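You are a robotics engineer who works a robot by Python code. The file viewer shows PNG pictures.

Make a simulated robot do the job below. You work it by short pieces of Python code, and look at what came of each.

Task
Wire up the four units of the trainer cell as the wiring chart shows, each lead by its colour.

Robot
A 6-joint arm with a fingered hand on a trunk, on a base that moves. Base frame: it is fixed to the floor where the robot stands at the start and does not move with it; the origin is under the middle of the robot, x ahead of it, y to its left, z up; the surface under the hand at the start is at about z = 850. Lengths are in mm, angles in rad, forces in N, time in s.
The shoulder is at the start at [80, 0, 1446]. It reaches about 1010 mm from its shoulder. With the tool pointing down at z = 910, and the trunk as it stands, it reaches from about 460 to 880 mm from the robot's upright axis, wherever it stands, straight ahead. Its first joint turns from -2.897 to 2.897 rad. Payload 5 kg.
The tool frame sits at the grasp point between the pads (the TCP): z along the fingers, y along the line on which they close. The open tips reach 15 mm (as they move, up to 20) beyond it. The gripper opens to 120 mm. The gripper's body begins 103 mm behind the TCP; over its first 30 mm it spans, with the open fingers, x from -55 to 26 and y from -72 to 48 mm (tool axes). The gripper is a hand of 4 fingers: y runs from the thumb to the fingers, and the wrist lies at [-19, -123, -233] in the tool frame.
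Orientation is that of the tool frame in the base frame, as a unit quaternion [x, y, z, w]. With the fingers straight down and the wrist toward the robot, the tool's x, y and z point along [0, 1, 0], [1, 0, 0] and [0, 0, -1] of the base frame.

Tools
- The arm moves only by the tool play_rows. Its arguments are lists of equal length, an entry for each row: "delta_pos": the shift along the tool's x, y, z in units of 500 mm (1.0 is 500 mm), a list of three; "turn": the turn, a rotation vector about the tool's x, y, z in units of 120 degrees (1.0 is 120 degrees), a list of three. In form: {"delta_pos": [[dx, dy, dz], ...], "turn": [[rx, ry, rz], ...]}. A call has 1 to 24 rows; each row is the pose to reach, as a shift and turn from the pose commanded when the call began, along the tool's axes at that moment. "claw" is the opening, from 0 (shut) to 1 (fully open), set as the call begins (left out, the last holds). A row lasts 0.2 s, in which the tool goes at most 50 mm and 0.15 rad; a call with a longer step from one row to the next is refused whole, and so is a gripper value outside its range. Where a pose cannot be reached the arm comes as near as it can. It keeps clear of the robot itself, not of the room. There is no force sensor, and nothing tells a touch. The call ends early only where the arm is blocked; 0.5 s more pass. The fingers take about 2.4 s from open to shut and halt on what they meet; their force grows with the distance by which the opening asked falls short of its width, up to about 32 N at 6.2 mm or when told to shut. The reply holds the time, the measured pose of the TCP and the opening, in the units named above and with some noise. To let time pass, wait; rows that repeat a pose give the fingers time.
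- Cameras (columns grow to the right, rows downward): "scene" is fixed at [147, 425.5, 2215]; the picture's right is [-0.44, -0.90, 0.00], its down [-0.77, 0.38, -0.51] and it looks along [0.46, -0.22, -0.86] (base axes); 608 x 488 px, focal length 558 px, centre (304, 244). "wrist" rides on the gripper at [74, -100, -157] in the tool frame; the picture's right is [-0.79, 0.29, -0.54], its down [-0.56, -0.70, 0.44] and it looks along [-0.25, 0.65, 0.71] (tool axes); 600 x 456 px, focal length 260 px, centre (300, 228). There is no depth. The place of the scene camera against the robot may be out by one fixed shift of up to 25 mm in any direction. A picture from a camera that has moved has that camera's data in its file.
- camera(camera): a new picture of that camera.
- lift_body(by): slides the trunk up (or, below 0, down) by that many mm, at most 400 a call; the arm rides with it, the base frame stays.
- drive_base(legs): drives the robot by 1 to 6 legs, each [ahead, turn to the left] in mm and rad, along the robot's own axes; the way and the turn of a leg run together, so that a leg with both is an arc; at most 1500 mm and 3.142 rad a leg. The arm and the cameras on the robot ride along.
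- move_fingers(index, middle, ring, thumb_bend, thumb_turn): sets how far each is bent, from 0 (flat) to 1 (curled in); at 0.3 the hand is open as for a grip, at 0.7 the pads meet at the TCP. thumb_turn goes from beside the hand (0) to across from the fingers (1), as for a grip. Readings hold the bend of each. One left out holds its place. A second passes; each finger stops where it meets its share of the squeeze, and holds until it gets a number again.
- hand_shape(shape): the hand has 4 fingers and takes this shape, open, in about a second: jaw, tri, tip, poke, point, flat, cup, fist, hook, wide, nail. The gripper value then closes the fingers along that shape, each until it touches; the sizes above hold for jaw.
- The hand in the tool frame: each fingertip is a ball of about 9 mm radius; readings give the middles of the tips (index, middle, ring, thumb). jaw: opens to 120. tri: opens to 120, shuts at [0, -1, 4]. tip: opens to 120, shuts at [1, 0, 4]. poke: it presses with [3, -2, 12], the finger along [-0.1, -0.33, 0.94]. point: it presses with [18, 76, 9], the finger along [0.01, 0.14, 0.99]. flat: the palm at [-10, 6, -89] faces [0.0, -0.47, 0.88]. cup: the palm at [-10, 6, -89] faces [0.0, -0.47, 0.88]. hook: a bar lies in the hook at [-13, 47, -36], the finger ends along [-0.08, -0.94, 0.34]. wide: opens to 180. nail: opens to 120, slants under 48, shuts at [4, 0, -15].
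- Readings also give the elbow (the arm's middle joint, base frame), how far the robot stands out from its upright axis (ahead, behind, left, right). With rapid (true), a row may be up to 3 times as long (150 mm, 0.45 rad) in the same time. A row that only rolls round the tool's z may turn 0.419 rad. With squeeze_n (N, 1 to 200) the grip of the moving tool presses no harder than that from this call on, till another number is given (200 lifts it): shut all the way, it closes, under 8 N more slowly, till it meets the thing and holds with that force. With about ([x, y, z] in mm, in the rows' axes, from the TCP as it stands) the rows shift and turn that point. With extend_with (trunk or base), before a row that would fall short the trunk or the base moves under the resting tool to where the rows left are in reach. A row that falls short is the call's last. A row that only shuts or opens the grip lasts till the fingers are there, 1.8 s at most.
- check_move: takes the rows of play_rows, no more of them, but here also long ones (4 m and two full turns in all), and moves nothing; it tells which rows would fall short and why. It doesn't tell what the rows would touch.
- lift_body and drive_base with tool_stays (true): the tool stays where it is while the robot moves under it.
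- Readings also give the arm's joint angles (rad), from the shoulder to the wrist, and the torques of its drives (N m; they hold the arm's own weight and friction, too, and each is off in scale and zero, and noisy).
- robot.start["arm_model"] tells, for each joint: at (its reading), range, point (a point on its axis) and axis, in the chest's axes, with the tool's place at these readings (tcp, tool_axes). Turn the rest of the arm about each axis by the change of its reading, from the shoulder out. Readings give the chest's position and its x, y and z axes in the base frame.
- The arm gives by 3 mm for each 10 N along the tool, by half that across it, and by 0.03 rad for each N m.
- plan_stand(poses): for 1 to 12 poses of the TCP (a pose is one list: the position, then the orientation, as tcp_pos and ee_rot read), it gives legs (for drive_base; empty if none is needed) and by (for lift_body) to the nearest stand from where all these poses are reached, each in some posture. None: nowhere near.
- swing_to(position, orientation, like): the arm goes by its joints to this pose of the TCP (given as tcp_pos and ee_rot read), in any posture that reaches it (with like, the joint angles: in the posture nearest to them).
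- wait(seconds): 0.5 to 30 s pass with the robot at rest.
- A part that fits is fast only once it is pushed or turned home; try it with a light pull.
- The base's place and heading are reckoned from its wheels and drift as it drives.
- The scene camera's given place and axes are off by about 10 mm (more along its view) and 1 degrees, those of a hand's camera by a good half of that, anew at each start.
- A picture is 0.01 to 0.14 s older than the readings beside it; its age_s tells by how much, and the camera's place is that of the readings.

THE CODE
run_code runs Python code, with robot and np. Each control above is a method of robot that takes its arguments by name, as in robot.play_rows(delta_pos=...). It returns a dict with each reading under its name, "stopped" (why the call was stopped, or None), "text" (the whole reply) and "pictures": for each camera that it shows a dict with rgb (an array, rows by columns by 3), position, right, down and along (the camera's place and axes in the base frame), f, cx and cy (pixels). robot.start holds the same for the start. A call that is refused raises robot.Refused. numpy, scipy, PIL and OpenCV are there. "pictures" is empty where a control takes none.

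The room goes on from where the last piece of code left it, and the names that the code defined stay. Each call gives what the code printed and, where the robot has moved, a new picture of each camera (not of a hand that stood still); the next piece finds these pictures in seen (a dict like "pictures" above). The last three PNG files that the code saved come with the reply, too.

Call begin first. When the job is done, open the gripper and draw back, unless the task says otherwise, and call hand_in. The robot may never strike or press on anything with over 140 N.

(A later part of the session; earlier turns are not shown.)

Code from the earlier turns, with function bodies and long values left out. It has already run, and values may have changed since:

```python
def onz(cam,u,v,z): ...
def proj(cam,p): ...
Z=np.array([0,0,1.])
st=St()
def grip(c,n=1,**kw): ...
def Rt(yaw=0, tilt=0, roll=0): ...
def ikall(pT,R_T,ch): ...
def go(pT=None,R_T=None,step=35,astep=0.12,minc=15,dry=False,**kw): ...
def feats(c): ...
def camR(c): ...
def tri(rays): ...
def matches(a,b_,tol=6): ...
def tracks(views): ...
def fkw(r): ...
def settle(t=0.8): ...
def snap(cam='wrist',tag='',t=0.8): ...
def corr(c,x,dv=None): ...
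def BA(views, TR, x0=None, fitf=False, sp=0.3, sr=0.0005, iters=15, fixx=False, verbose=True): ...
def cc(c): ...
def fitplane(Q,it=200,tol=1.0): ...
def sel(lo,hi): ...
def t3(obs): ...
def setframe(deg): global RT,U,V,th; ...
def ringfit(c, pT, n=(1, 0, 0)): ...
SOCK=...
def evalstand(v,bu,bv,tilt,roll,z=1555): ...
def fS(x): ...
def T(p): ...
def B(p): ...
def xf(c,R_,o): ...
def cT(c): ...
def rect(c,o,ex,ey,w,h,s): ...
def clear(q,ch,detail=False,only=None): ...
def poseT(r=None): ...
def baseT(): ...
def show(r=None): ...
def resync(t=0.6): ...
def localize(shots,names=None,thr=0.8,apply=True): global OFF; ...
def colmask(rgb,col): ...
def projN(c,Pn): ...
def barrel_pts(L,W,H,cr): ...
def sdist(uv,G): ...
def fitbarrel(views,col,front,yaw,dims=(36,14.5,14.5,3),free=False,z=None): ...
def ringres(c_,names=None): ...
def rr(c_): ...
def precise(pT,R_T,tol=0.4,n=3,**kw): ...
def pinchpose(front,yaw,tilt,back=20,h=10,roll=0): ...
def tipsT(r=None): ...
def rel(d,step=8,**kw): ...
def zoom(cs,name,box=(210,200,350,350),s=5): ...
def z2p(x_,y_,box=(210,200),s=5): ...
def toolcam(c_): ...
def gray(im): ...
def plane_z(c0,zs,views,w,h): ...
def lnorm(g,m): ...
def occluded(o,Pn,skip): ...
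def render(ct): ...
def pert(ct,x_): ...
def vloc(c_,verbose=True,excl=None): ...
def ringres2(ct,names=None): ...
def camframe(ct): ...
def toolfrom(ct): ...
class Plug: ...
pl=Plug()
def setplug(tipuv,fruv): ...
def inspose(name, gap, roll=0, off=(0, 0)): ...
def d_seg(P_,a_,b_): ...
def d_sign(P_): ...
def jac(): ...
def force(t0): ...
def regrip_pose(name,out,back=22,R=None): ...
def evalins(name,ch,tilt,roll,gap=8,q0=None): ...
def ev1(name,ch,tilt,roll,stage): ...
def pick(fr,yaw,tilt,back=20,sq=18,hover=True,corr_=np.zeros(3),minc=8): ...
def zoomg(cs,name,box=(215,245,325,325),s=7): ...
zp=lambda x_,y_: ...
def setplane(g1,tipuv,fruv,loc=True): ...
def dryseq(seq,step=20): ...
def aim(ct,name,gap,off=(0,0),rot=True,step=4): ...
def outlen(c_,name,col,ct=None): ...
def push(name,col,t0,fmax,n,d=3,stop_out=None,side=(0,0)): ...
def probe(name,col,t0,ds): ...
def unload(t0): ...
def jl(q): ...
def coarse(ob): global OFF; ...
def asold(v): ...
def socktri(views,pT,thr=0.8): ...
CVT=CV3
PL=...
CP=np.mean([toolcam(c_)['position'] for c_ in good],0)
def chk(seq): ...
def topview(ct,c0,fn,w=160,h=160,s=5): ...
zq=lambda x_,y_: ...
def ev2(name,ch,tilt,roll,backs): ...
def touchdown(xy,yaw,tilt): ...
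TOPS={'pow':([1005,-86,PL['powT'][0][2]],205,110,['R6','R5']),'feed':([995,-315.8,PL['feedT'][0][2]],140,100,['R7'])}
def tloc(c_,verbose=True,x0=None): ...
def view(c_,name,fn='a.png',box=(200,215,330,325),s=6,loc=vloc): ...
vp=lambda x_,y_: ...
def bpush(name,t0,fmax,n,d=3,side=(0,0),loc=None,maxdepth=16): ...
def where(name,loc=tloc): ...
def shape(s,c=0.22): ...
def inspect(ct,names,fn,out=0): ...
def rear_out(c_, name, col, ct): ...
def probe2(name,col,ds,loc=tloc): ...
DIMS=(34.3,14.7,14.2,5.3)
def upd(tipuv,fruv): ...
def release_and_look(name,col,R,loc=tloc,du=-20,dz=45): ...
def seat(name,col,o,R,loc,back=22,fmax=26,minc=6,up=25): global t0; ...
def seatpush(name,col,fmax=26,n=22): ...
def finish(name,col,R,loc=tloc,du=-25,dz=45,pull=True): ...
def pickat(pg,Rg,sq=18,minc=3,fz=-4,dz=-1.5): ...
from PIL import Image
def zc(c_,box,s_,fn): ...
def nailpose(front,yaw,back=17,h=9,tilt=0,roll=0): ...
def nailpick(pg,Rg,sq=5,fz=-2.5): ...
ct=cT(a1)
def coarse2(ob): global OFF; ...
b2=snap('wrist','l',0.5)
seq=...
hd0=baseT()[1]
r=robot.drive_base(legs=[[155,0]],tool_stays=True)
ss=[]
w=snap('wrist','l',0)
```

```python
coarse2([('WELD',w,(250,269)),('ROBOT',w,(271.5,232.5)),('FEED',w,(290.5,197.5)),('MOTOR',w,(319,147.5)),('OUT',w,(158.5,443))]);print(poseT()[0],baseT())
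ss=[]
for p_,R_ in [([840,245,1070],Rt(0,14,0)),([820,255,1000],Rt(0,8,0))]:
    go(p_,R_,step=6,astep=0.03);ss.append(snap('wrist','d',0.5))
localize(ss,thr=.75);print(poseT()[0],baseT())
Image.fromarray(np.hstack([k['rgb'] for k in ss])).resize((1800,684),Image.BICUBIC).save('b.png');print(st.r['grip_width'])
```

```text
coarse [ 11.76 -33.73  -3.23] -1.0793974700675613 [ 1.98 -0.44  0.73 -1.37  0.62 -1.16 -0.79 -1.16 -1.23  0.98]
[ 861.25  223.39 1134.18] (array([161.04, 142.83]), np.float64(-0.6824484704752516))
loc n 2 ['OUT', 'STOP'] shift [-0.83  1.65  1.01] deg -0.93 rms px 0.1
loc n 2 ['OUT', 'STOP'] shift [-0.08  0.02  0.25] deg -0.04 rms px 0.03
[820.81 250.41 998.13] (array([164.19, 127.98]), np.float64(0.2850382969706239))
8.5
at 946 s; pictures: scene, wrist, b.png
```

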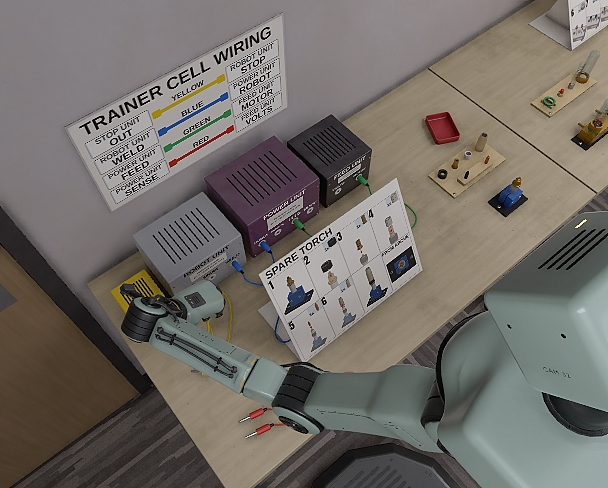

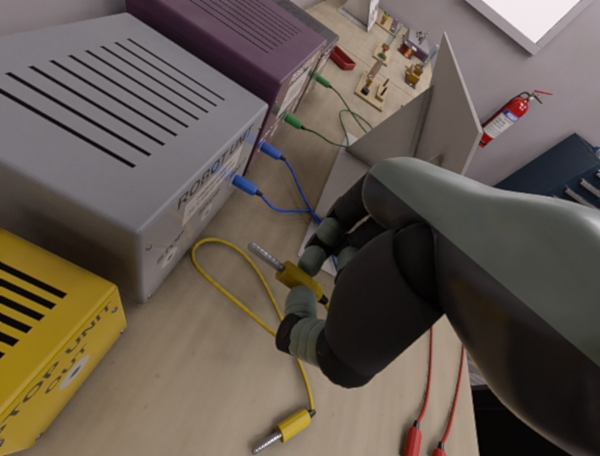

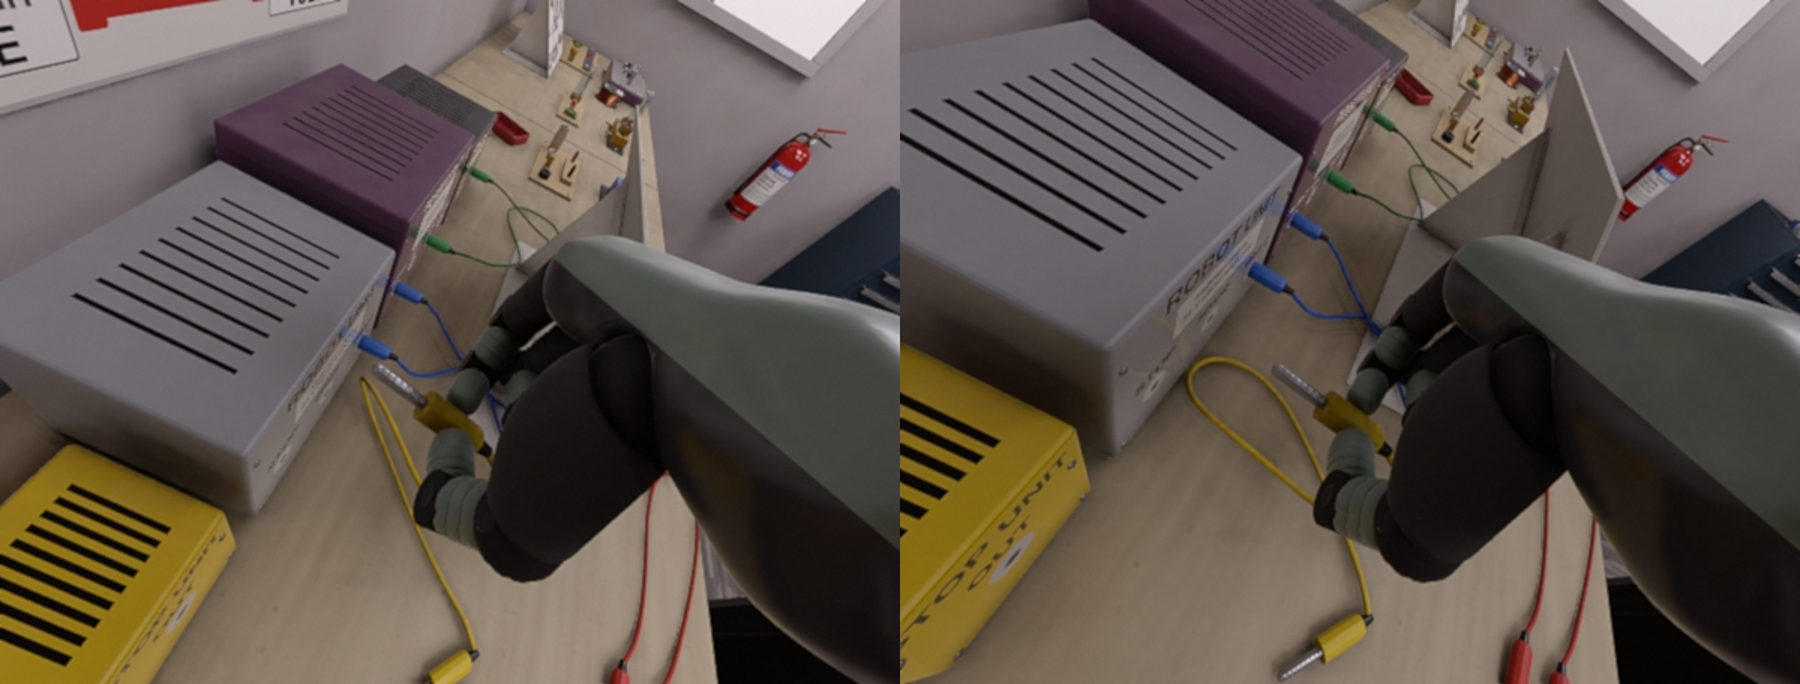

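```python
R=Rt(0,0,0)
go([835,290,930],R,step=7,astep=0.03,minc=8);b1=snap('wrist','d',0.3)
go([840,300,880],R,step=7,astep=0.03,minc=5);b2=snap('wrist','d',0.3)
precise(np.array([840,300,862.]),R,step=4,tol=1,n=1,minc=0);rel([0,0,-13],step=3);b3=snap('wrist','d',0.6);print(poseT()[0],st.r['grip_width'])
grip(0.22,2);b4=snap('wrist','d',0.6);resync()
zoomg([b2,b3,b4],'a.png',(225,225,345,345),5)
go(poseT()[0]+[0,0,30],R,step=8,minc=-3);go([805,310,930],Rt(0,6,0),step=10,minc=8);w=snap('wrist','y');ct=cT(w);tv=topview(ct,[820,290],'b.png',240,240,4)
```

```text
Traceback (most recent call last):
  File "code141", line 2, in <module>
    go([835,290,930],R,step=7,astep=0.03,minc=8);b1=snap('wrist','d',0.3)
                                                    ~~~~^^^^^^^^^^^^^^^^^
  File "code12", line 6, in snap
    if t: settle(t)
          ~~~~~~^^^
  File "code12", line 3, in settle
    st.r=robot.wait(seconds=t); return st.r
         ~~~~~~~~~~^^^^^^^^^^^
Refused: 0.3 is not a number from 0.5 to 30
at 949 s; pictures: scene, wrist
```

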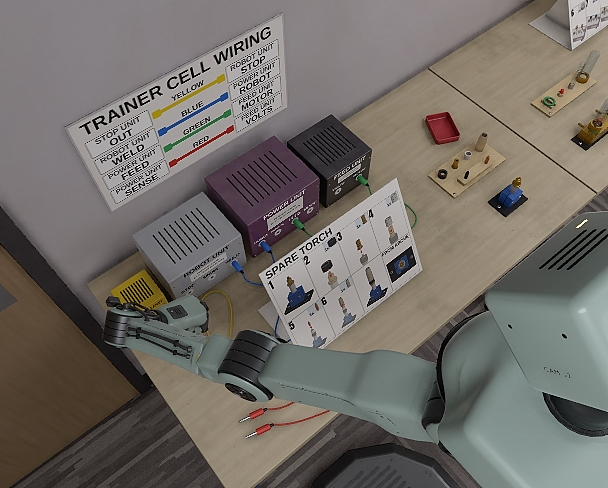

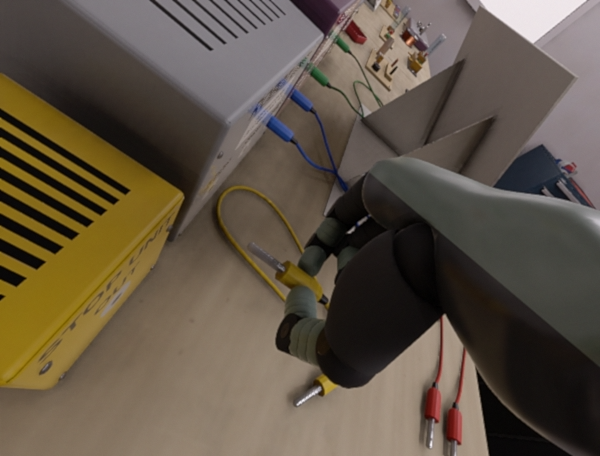

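```python
r=robot.lift_body(by=-120,tool_stays=True);resync();print(poseT()[0],st.r['joint angles'])
go([840,300,880],R,step=7,astep=0.03,minc=5);b2=snap('wrist','d',0.5)
precise(np.array([840,300,862.]),R,step=4,tol=1,n=1,minc=0);rel([0,0,-13],step=3);b3=snap('wrist','d',0.6);print(poseT()[0],st.r['grip_width'])
grip(0.22,2);b4=snap('wrist','d',0.6);resync()
zoomg([b2,b3,b4],'a.png',(225,225,345,345),5)
go(poseT()[0]+[0,0,30],R,step=8,minc=-3);go([805,310,930],Rt(0,6,0),step=10,minc=8);w=snap('wrist','y');ct=cT(w);tv=topview(ct,[820,290],'b.png',240,240,4)
```

```text
[834.82 288.89 929.83] [-0.456, 0.698, 0.0, 1.028, -0.625, -1.967, 1.852]
[839.87 299.08 849.73] 7.9
at 967 s; pictures: scene, wrist, a.png, b.png
```

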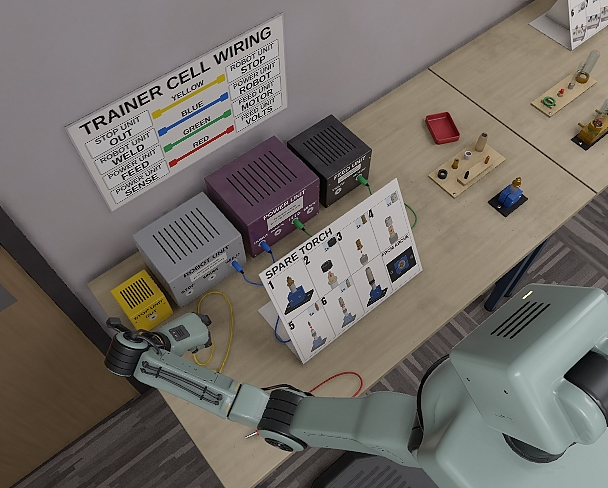

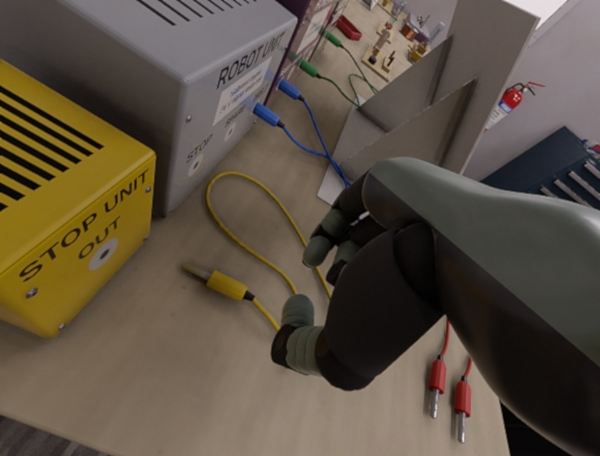

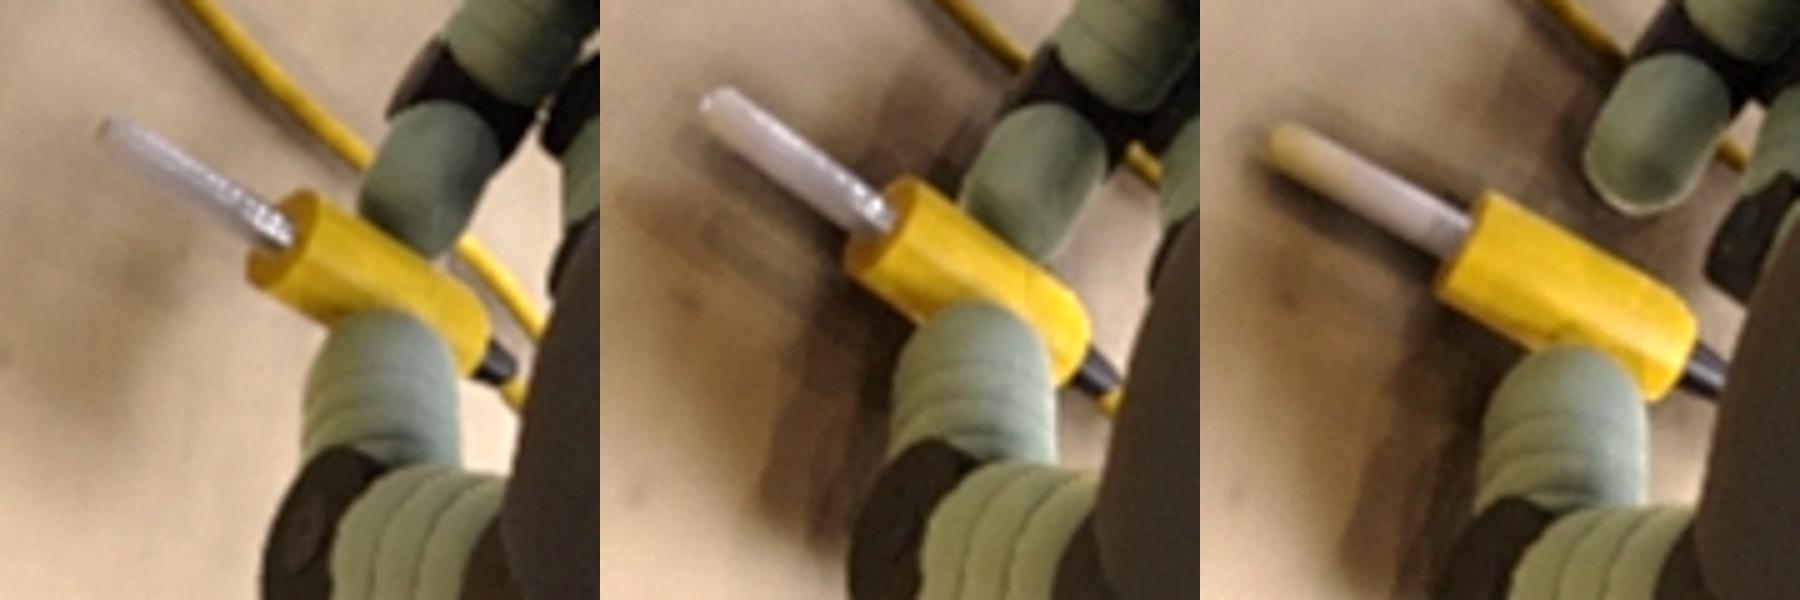

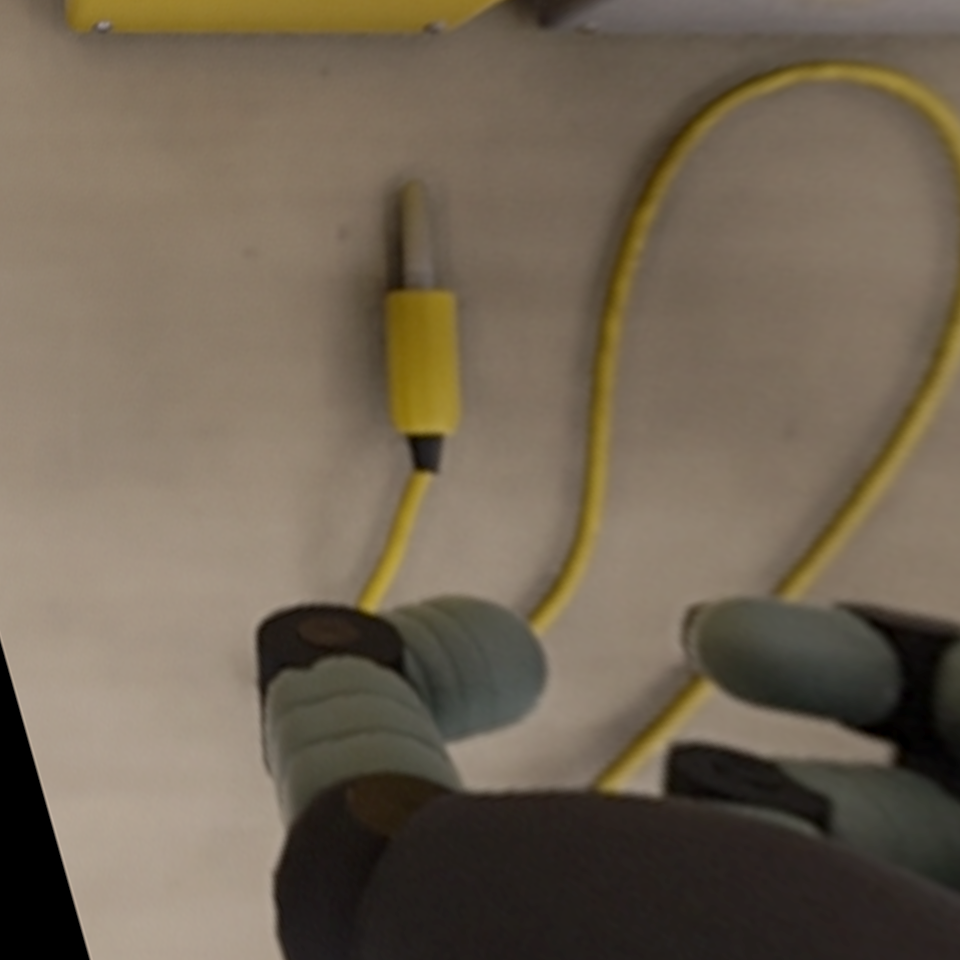

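```python
localize([w],thr=.75);ct=vloc(w)
fr,yaw,_=fitbarrel([cT(w)],'yellow',[867,304.7,856.3],2.5,dims=DIMS,z=856.3);print(fr,yaw)
print(list(CVT.keys()));print({k:(v[0],v[3:]) for k,v in PL.items()} if isinstance(PL,dict) else PL)
rows=[]
for o,w_,h_ in(([995,344,958.0],90,100),([1005,164.5,997.25],205,110)):
    ims_=[rect(CVT[r_],o,[0,-1,0],[-1,0,0],w_,h_,2) for r_ in('c0','c2','c3','s3')]
    row=np.hstack(ims_);rows.append(np.pad(row,((0,0),(0,1640-row.shape[1]),(0,0))))
Image.fromarray(np.vstack(rows)).save('a.png')
```

```text
loc n 3 ['OUT', 'SPARE', 'STOP'] shift [-1.57 -1.28  1.8 ] deg 0.03 rms px 0.14
loc n 3 ['OUT', 'SPARE', 'STOP'] shift [-0.1   0.08  0.21] deg 0.01 rms px 0.12
vloc {'stopF': 35, 'robF': 47, 'powF': 5, 'stopT': 79, 'robT': 10} med px 0.31 dpos [-0.84 -0.15  0.93] drot [ 2.23 -1.73  1.31]
[868.66 306.63 856.3 ] 2.0486029449129615
['s1', 's2', 's3', 'c0', 'c1', 'c2', 'c3', 'c4', 'c5', 'R0', 'R1', 'R2', 'R3', 'R4', 'R5', 'R6', 'R7']
{'stopF': ([934.4, 344, 903], (88, 96, 'c2')), 'robF': ([934.4, 164.5, 923], (208, 140, 'c3')), 'powF': ([934.25, -110, 935], (174, 160, 'R4')), 'feedF': ([934.0, -315, 918], (156, 128, 'R1')), 'stopT': ([985, 344, np.float64(958.0)], (84, 90, 'c2')), 'robT': ([1030, 164, np.float64(997.25)], (190, 170, 's3')), 'powT': ([1025, -86, np.float64(1016.75)], (200, 160, 'R6')), 'feedT': ([1010, -315, np.float64(987.0)], (140, 130, 'R7'))}
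at 967 s; pictures: a.png
```

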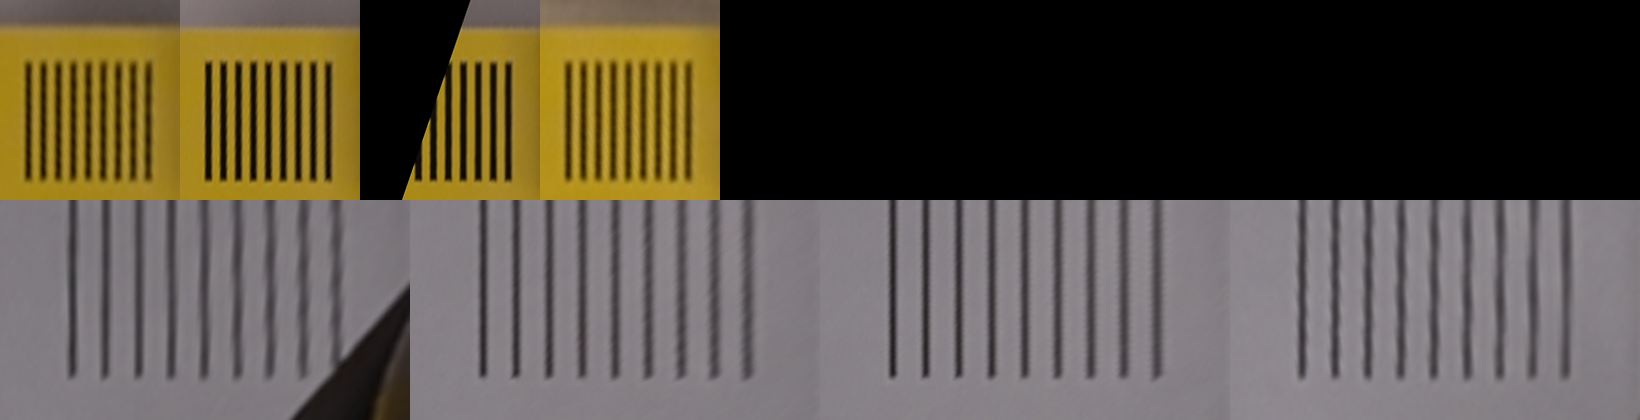

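```python
TOPS['stop']=([985,344,958.0],84,82,['c2']);TOPS['rob']=([1030,164.5,997.25],190,160,['c2','c3'])
Image.fromarray(np.hstack([rect(CVT[r_],[1030,164.5,997.25],[0,-1,0],[-1,0,0],190,160,2) for r_ in('c2','c3','s3')])).save('b.png')
tloc(w)
pg,Rg=nailpose(fr,yaw,back=20.5,tilt=11)
dryseq([(pg+[0,0,40],Rg),(pg,Rg)])
go(pg+[0,0,40],Rg,step=12,minc=5)
g0,g1,g2=nailpick(pg,Rg);zoomg([g0,g1,g2],'a.png',(225,225,345,345),5)
```

```text
tloc planes 2 rms 0.11 dpos [ 0.16 -0.13  0.19] drot [-0.54 -0.27  0.31]
[848. 306. 883.] (39, 'thumb2', 'table') 0.0 0.06 [-0.5   0.61  0.    1.03 -0.66 -1.76  2.01]
[848. 306. 843.] (-1, 'thumb2', 'table') 0.0 0.08 [-0.5   0.63  0.    0.89 -0.65 -1.66  2.09]
[-1.74  0.1   6.83] [ 1.17 -0.22 -0.12] [0. 0. 0. 0. 0. 0.]
[-1.11  0.18  6.13] [ 0.53 -0.14 -0.17] [0. 0. 0. 0. 0. 0.]
[-0.27 -0.2   2.83] [ 0.96 -0.17 -0.62] [0. 0. 0. 0. 0. 0.]
[-1.58 -0.13  2.43] [ 0.69 -0.16 -0.3 ] [0. 0. 0. 0. 0. 0.]
[-0.41  0.14  0.63] [ 1.09 -0.55 -1.41] [0. 0. 0. 0. 0. 0.]
[-0.72  0.1   1.03] [ 0.8  -0.43 -3.89] [-0.5 -0.6  0.1  0.   0.   0. ]
12.3 [[5.0, 13.1, -14.9], [-11.3, -4.5, -65.8], [-33.5, -6.8, -73.9], [2.5, -16.8, -16.6]] [ 0.74 -0.25 -2.12]
11.7 [[5.0, 13.1, -14.9], [-11.1, -3.7, -63.4], [-32.5, -7.3, -72.7], [3.0, -18.3, -16.9]]
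at 984 s; pictures: scene, wrist, b.png, a.png
```

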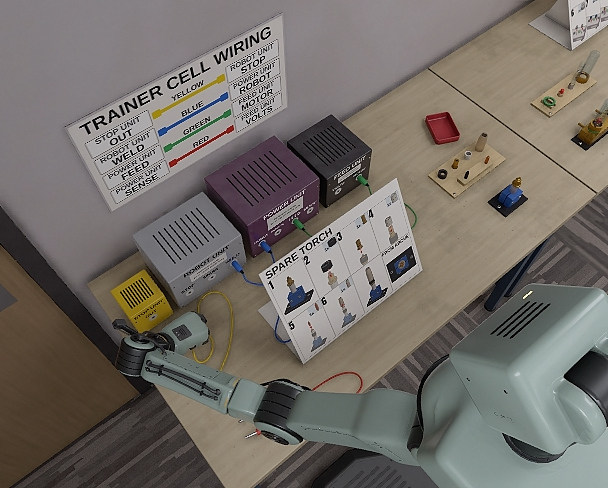

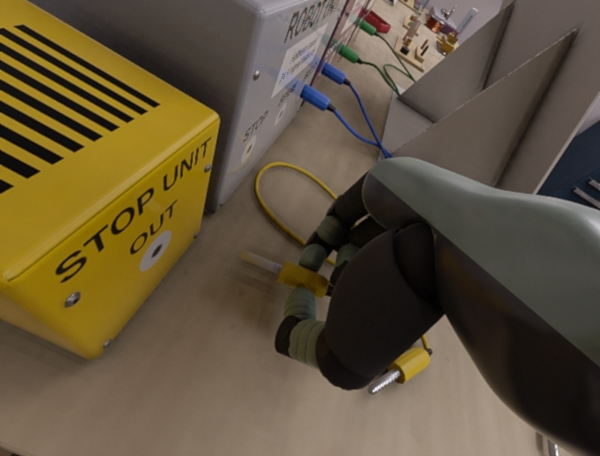

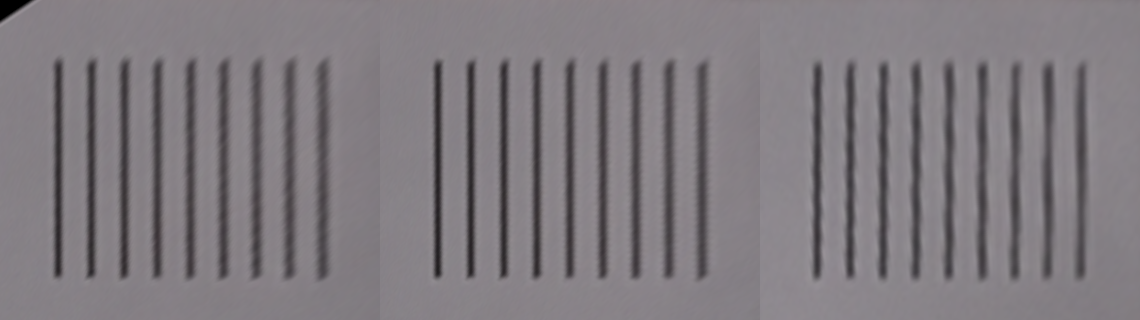

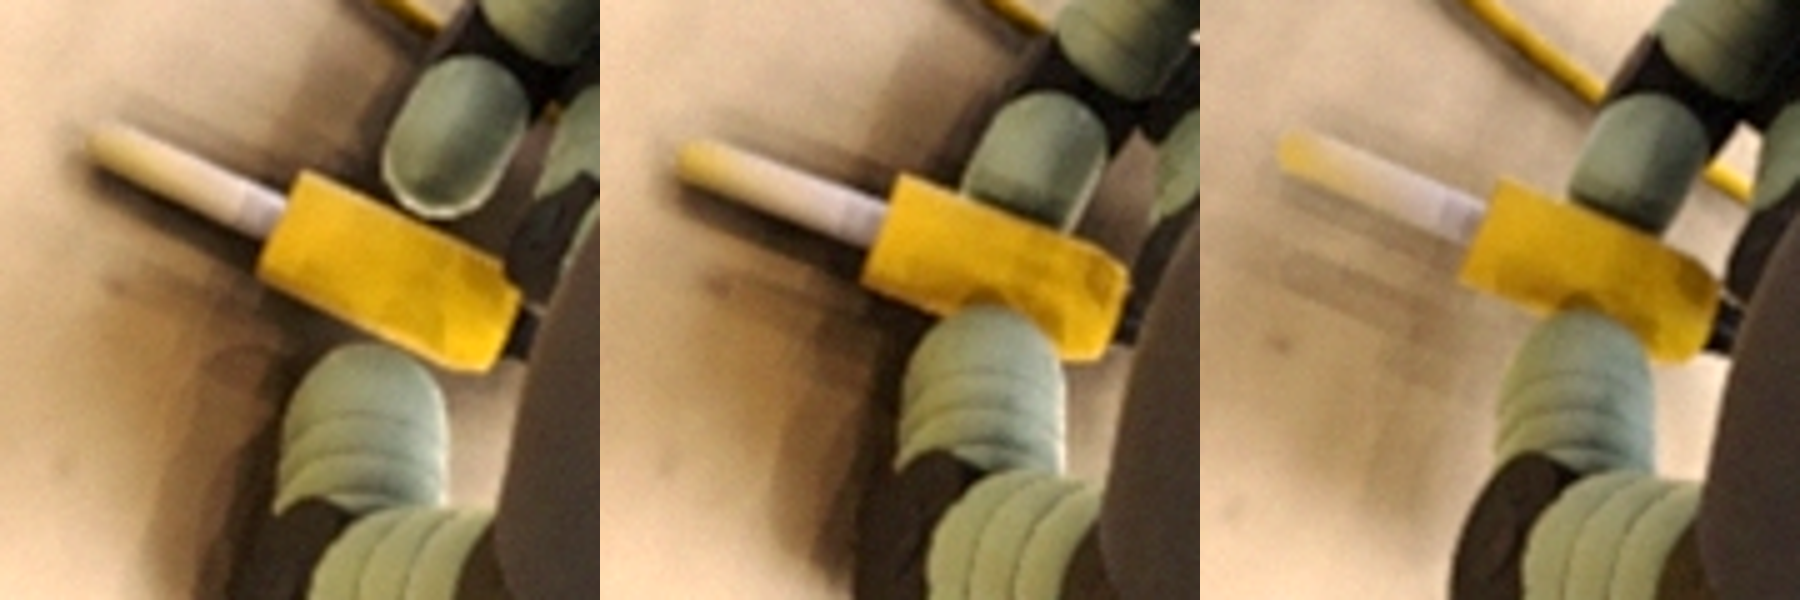

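```python
zn=lambda x_,y_:(225+(x_%600)/5,225+y_/5)
grip(0.0,3,squeeze_n=22);g3=snap('wrist','g3');print(st.r['grip_width'],st.r['fingertips'])
setplane(g1,zn(677,156),zn(880,227))
zoomg([g1,g3],'a.png',(215,225,325,325),7)
```

```text
10.2 [[5.0, 13.1, -14.9], [-11.0, -2.9, -68.9], [-33.4, -5.3, -77.5], [2.6, -16.9, -16.5]]
vloc {'stopF': 80, 'robF': 40, 'powF': 2, 'stopT': 21} med px 0.29 dpos [-1.94 -1.33 -0.17] drot [ 2.25 -0.58  1.2 ]
in hand: tip [52.19 -6.24 -3.37] front [23.67 -1.93 -8.86] len 29.4 axis [ 0.97 -0.15  0.19]
at 985 s; pictures: scene, wrist, a.png
```

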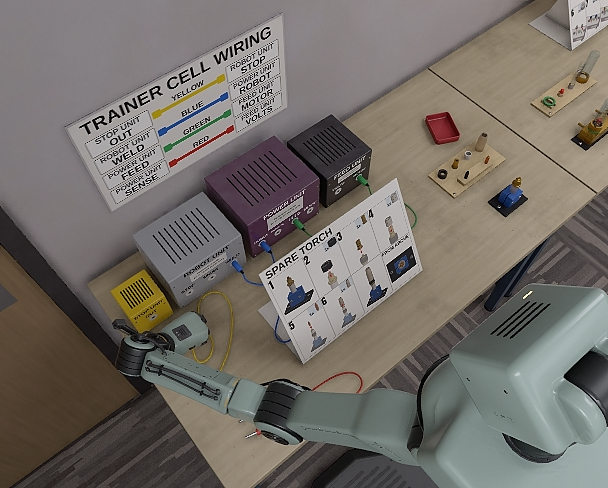

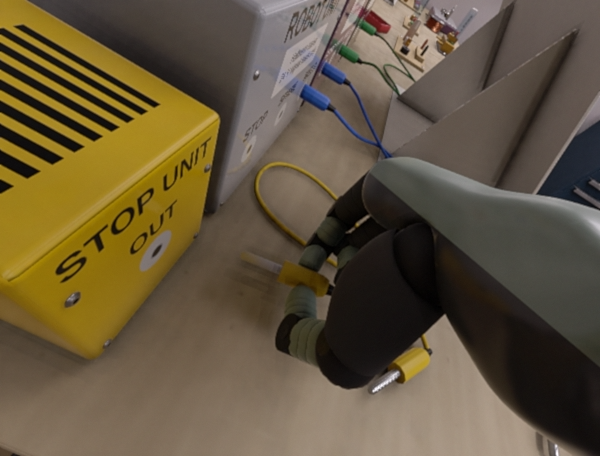

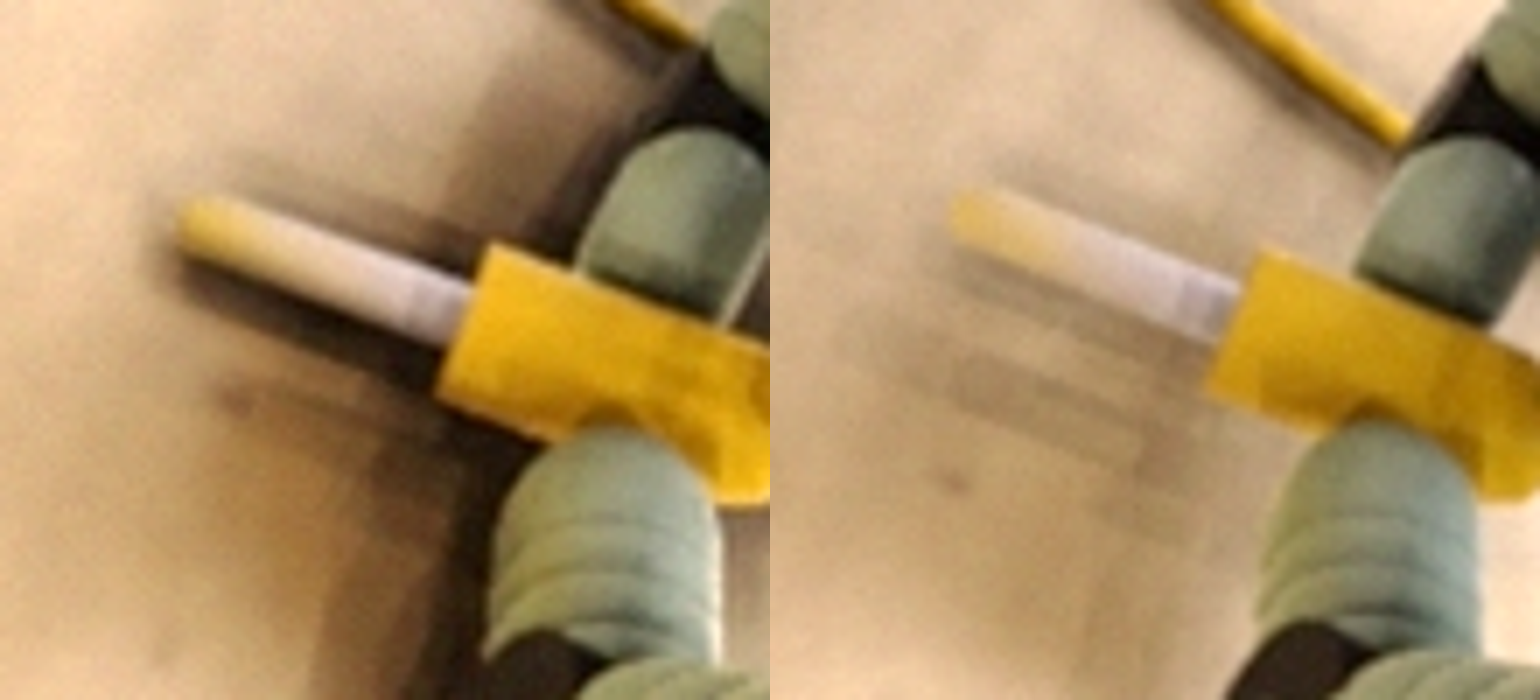

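```python
setplane(g1,zq(177,218),zq(467,320));upd(zq(178,208),zq(465,321))
resync();p_,R_=inspose('STOP',25)
dryseq([([850,290,895],R_),(p_,R_),inspose('STOP',9),inspose('STOP',-15),inspose('STOP',-30)])
go([850,290,895],R_,step=10,astep=0.05,minc=8);precise(p_,R_,step=10,tol=0.8,n=1,minc=8)
c_=snap('wrist','i');ct,tipw,ax=view(c_,'STOP',loc=tloc);p,R=toolfrom(vloc(c_));print('by faces',R@pl.tip+p-SOCK['STOP'])
```

```text
vloc {'stopF': 80, 'robF': 40, 'powF': 2, 'stopT': 21} med px 0.29 dpos [-1.94 -1.33 -0.17] drot [ 2.25 -0.58  1.2 ]
in hand: tip [52.27 -6.24 -3.35] front [23.13 -1.9  -8.97] len 30.0 axis [ 0.97 -0.14  0.19]
in hand: tip [52.71 -5.49 -3.74] front [23.24 -2.04 -8.84] len 30.1 axis [ 0.98 -0.11  0.17]
[850 290 895] (36, 'thumb2', 'table') 0.0 0.06 [-0.47  0.67  0.    0.96 -0.64 -1.84  2.11]
[858. 236. 885.] (41, 'thumb2', 'table') 0.0 0.03 [-0.39  0.62  0.    1.03 -0.65 -1.8   2.03]
[874. 236. 885.] (41, 'thumb2', 'table') 0.0 0.09 [-0.38  0.67  0.    0.93 -0.65 -1.76  2.05]
[898. 236. 885.] (19, 'thumb', 'rob') 0.0 0.09 [-0.36  0.76  0.    0.76 -0.64 -1.69  2.09]
[913. 236. 885.] (5, 'thumb', 'rob') 0.0 0.14 [-0.35  0.84  0.    0.62 -0.64 -1.63  2.12]
tloc planes 1 rms 0.1 dpos [ 0.73 -1.46  0.81] drot [ 0.41 -0.26 -0.26]
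tip - socket [-24.62   0.2    0.26] axis deg yaw,pitch [-0.16  0.02] rings 
vloc {'stopF': 10, 'robF': 41, 'stopT': 2, 'robT': 11} med px 0.19 dpos [-0.04 -0.75  1.32] drot [ 0.4  -0.32 -1.  ]
by faces [-25.45   0.92   0.77]
at 991 s; pictures: scene, wrist, a.png
```

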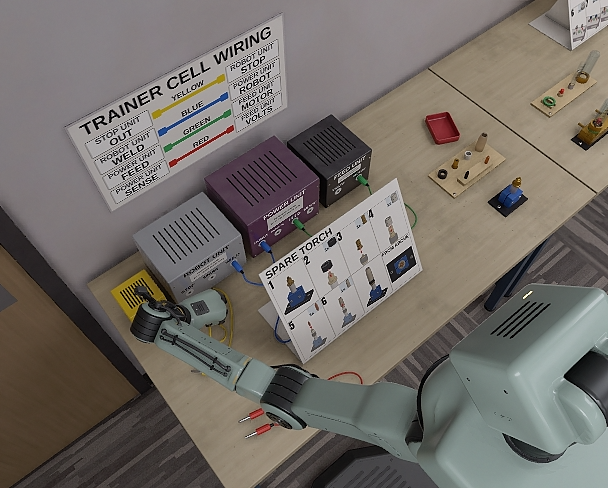

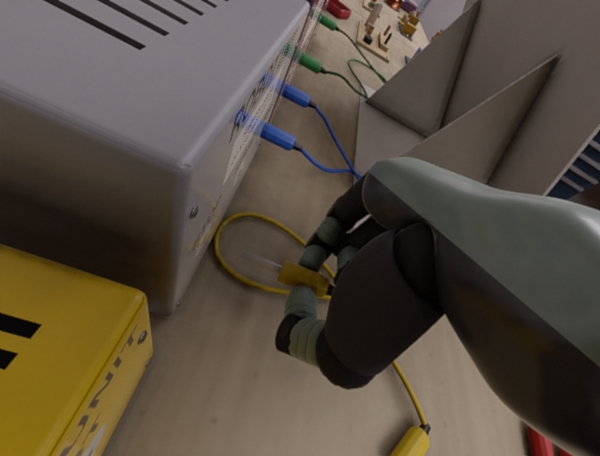

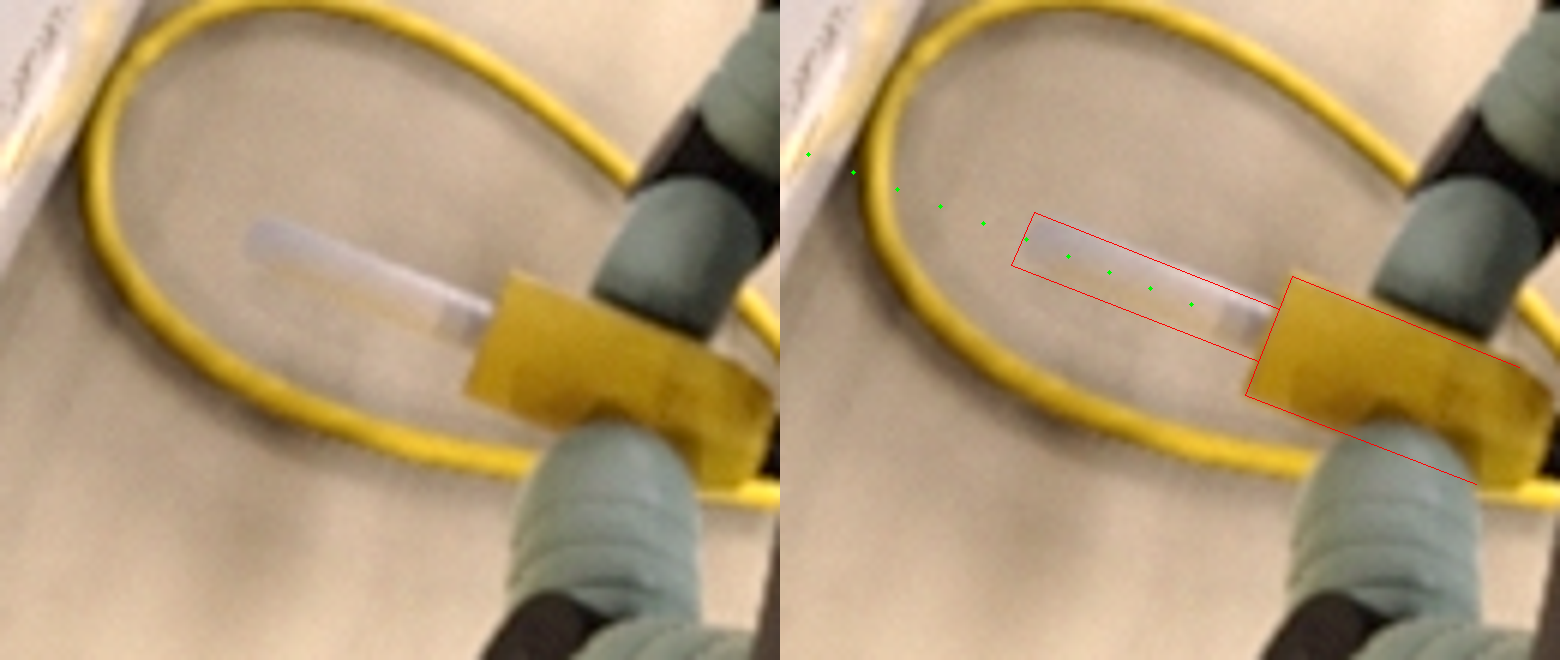

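```python
aim(ct,'STOP',9,off=(-0.3,0.3));settle(0.6);rel([5,0,0],step=2);settle(0.6);t0=np.array(st.r['joint torques'])
tp,c_=where('STOP')
e=np.array([-0.3,0.3])-tp[1:]
shots=bpush('STOP',t0,6,7,side=np.clip(e,-1.5,1.5)*(np.abs(e)>0.5),loc=tloc,maxdepth=14)
zoomg([c_,shots[-1]],'a.png',(215,225,325,325),7)
```

```text
aim: shift [15.61 -0.65  0.06] turn deg [0.   0.02 0.16]
tip [-3.99 -0.19  0.5 ] F [ 0.03 -0.07 -0.33]
tip [-1.74 -0.41 -0.06] lag [-0.25 -0.42  0.16] F [0.02 0.24 0.48] q4 0.887 [5.0, 13.1, -14.9] [2.6, -16.9, -16.5]
tip [ 1.18  0.05 -0.51] lag [-1.42  0.02 -0.54] F [-0.55  0.87  0.95] q4 0.864 [5.0, 13.1, -14.9] [2.6, -16.9, -16.5]
tip [ 0.63 -1.79 -0.9 ] lag [-4.02 -2.51 -0.54] F [11.63  4.81 -2.47] q4 0.852 [10.1, 12.0, -14.5] [4.2, -16.0, -16.7]
at 999 s; pictures: scene, wrist, a.png
```

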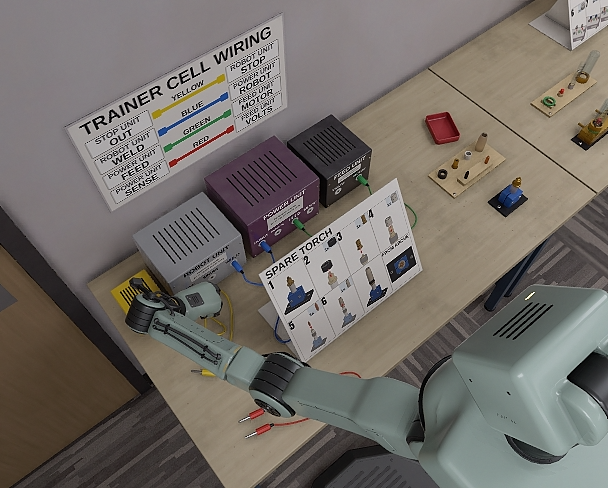

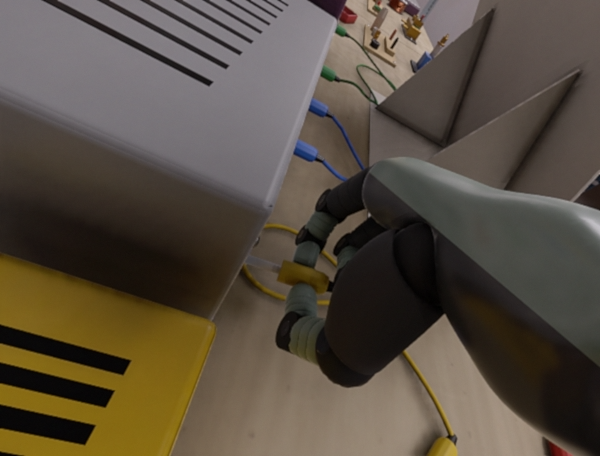

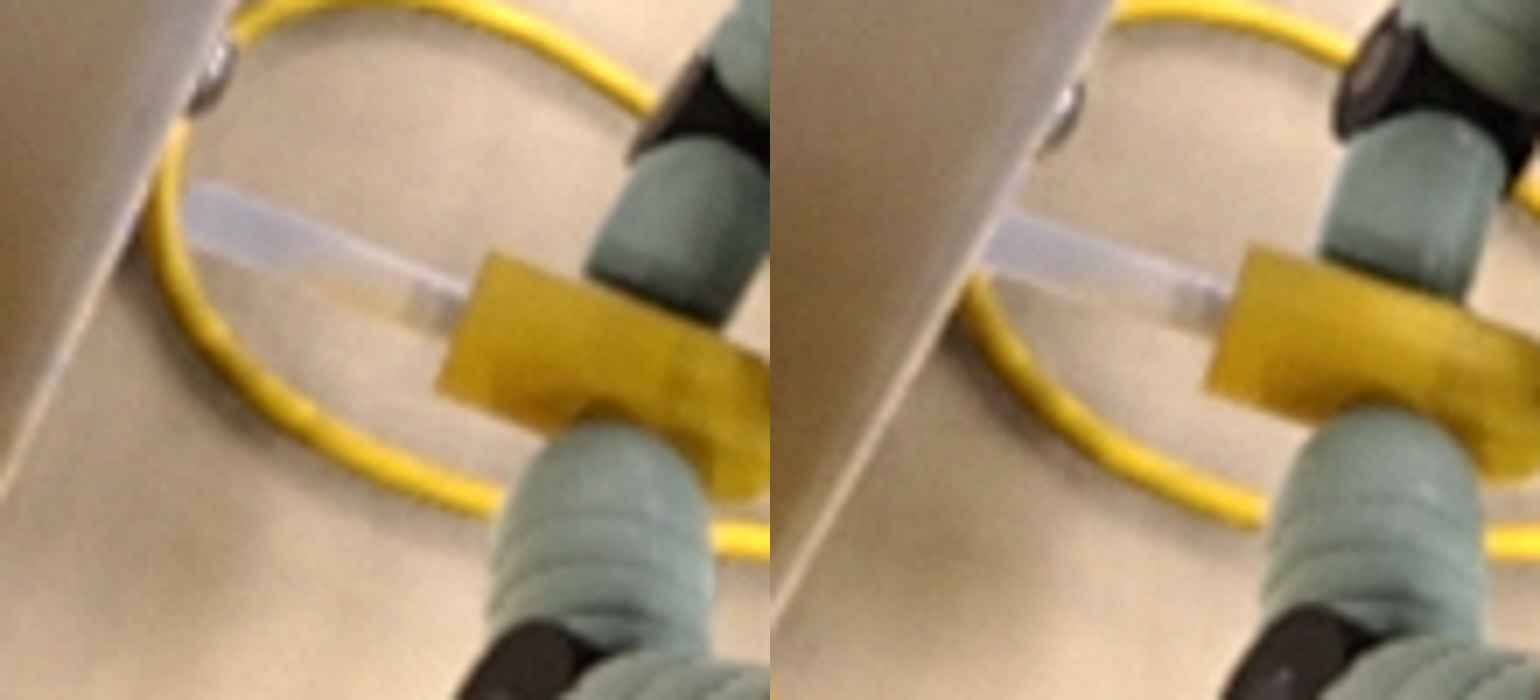

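```python
rel([-8,0,0],step=2);settle(0.5);rel([-16,0,0],step=4);c2_=snap('wrist','i');print(st.r['grip_width'],st.r['fingertips'],force(t0))
ct,tipw,ax=view(c2_,'STOP',loc=tloc);s=snap('scene','i',0);zc(s,(165,265,245,335),10,'b.png')
```

```text
9.9 [[4.8, 11.8, -14.9], [-10.8, -2.9, -70.1], [-32.8, -4.2, -77.9], [4.4, -16.9, -16.9]] [-0.34  0.35 -0.02]
tloc planes 1 rms 0.1 dpos [ 0.99 -1.79 -0.21] drot [ 1.03 -0.29 -0.31]
tip - socket [-18.72  -0.57   0.23] axis deg yaw,pitch [0.13 0.08] rings
at 1003 s; pictures: scene, wrist, a.png, b.png
```

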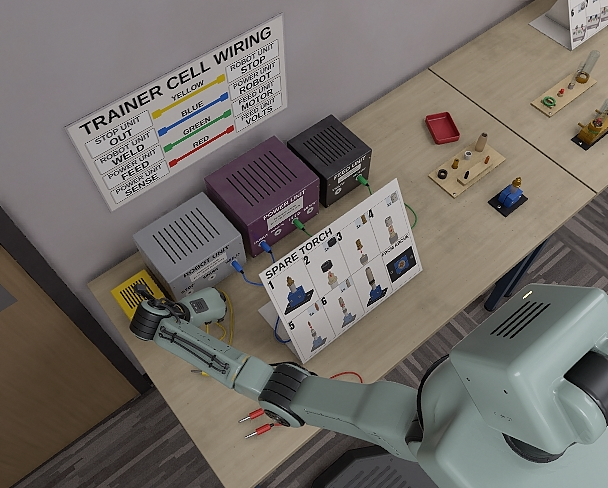

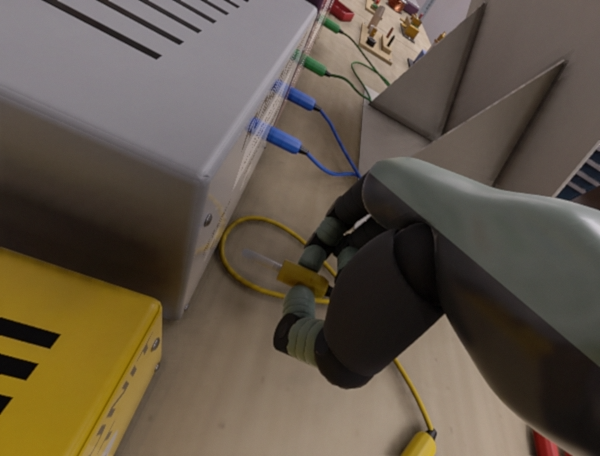

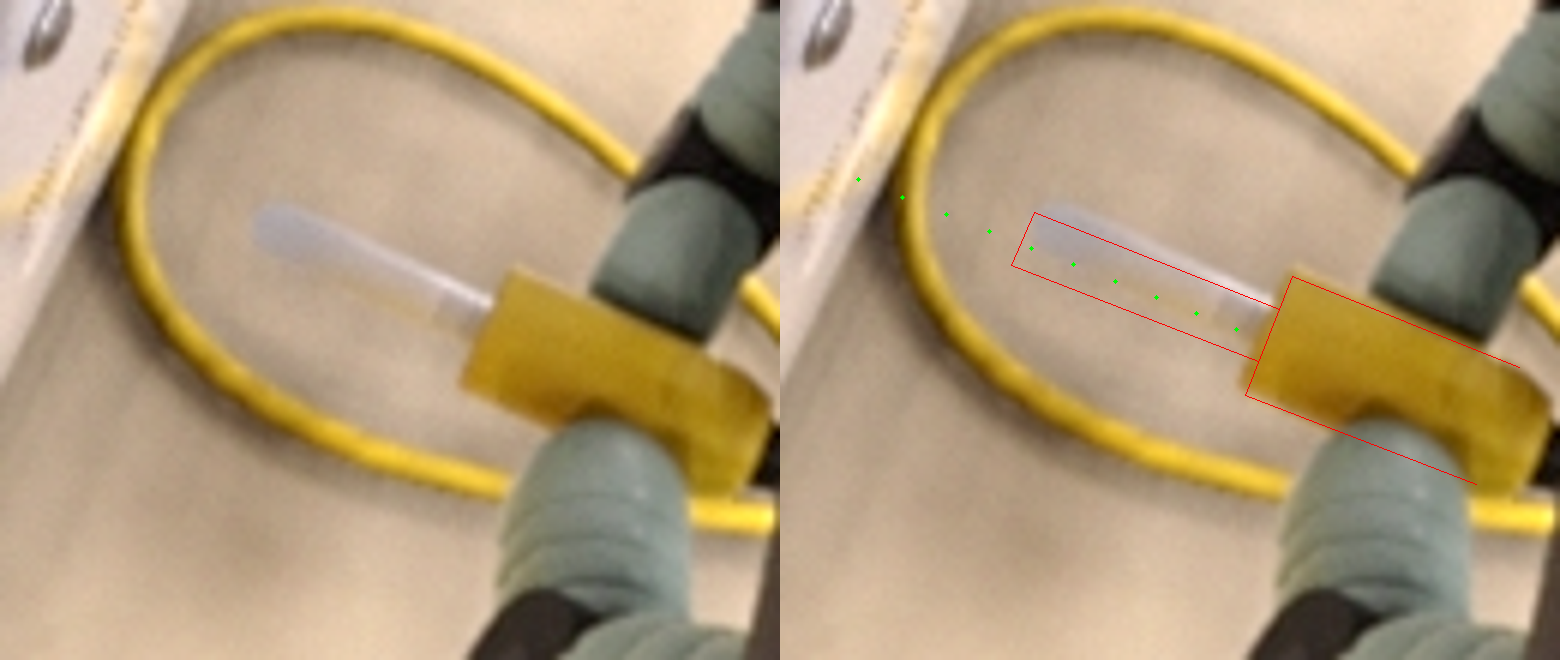

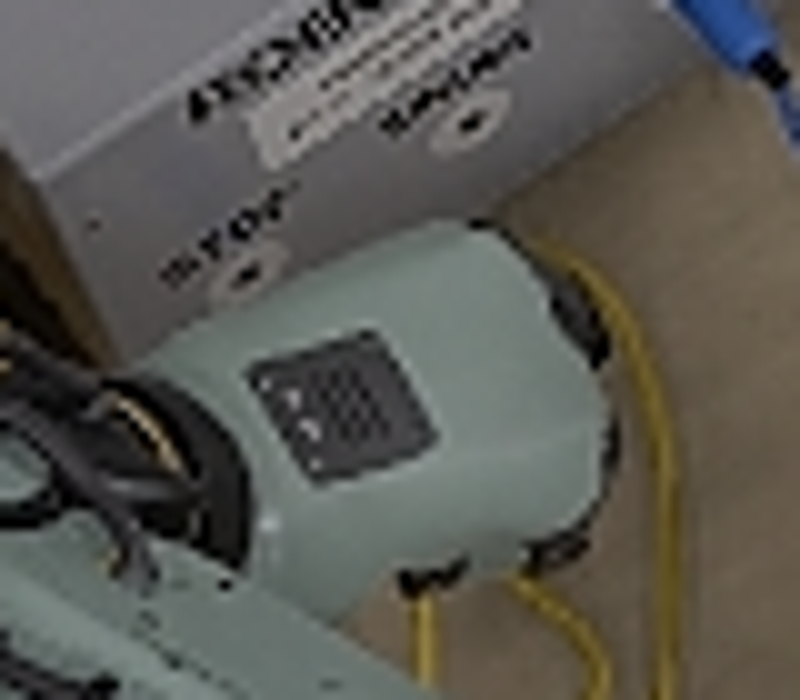

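```python
ctg=vloc(g1,False);p,R=toolfrom(ctg)
frw=onz(ctg,*zq(467,320),856.3);print(CP)
for zt_ in(856.3,854,852.3,851):
    tw=onz(ctg,*zq(177,218),zt_);a_=(tw-frw);L=np.linalg.norm(a_);a_/=L;rr=frw-ctg['position'];rr/=np.linalg.norm(rr)
    print(zt_,'len',L.round(1),'axis tool',R.T@a_,'face angle',np.degrees(np.arcsin(a_@rr)).round(1))
tw=onz(ctg,*zq(177,218),852.3);tipt=R.T@(tw-p);frt=R.T@(frw-p);a_=(tipt-frt)/np.linalg.norm(tipt-frt)
n_=R.T@Z;n_=n_-a_*(n_@a_);pl.n=n_/np.linalg.norm(n_);pl.d=pl.n@frt
setplug(vp(251,222),vp(487,326))
for g_ in(9,-15,-30): print(g_,inspose('STOP',g_)[0])
dryseq([inspose('STOP',20),inspose('STOP',-15),inspose('STOP',-30)])
```

```text
[  75.41  -96.65 -156.6 ]
856.3 len 30.0 axis tool [ 0.97 -0.14  0.19] face angle -11.6
854 len 30.0 axis tool [ 0.96 -0.1   0.26] face angle -6.5
852.3 len 30.2 axis tool [ 0.95 -0.07  0.32] face angle -2.8
851 len 30.4 axis tool [ 0.93 -0.04  0.36] face angle -0.0
in hand: tip [52.14 -0.44  0.69] front [23.82 -1.06 -8.75] len 29.9 axis [0.95 0.02 0.32]
9 [875.51 233.85 881.88]
-15 [899.51 233.85 881.88]
-30 [914.51 233.85 881.88]
[865. 234. 882.] (37, 'thumb2', 'table') 0.0 0.09 [-0.39  0.48  0.    1.23 -0.7  -1.66  1.98]
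[900. 234. 882.] (25, 'fing', 'rob') 0.0 0.09 [-0.37  0.58  0.    1.06 -0.7  -1.59  2.  ]
[915. 234. 882.] (10, 'fing', 'rob') 0.0 0.08 [-0.36  0.63  0.    0.98 -0.7  -1.56  2.02]
at 1003 s; pictures: none, as the robot has not moved
```

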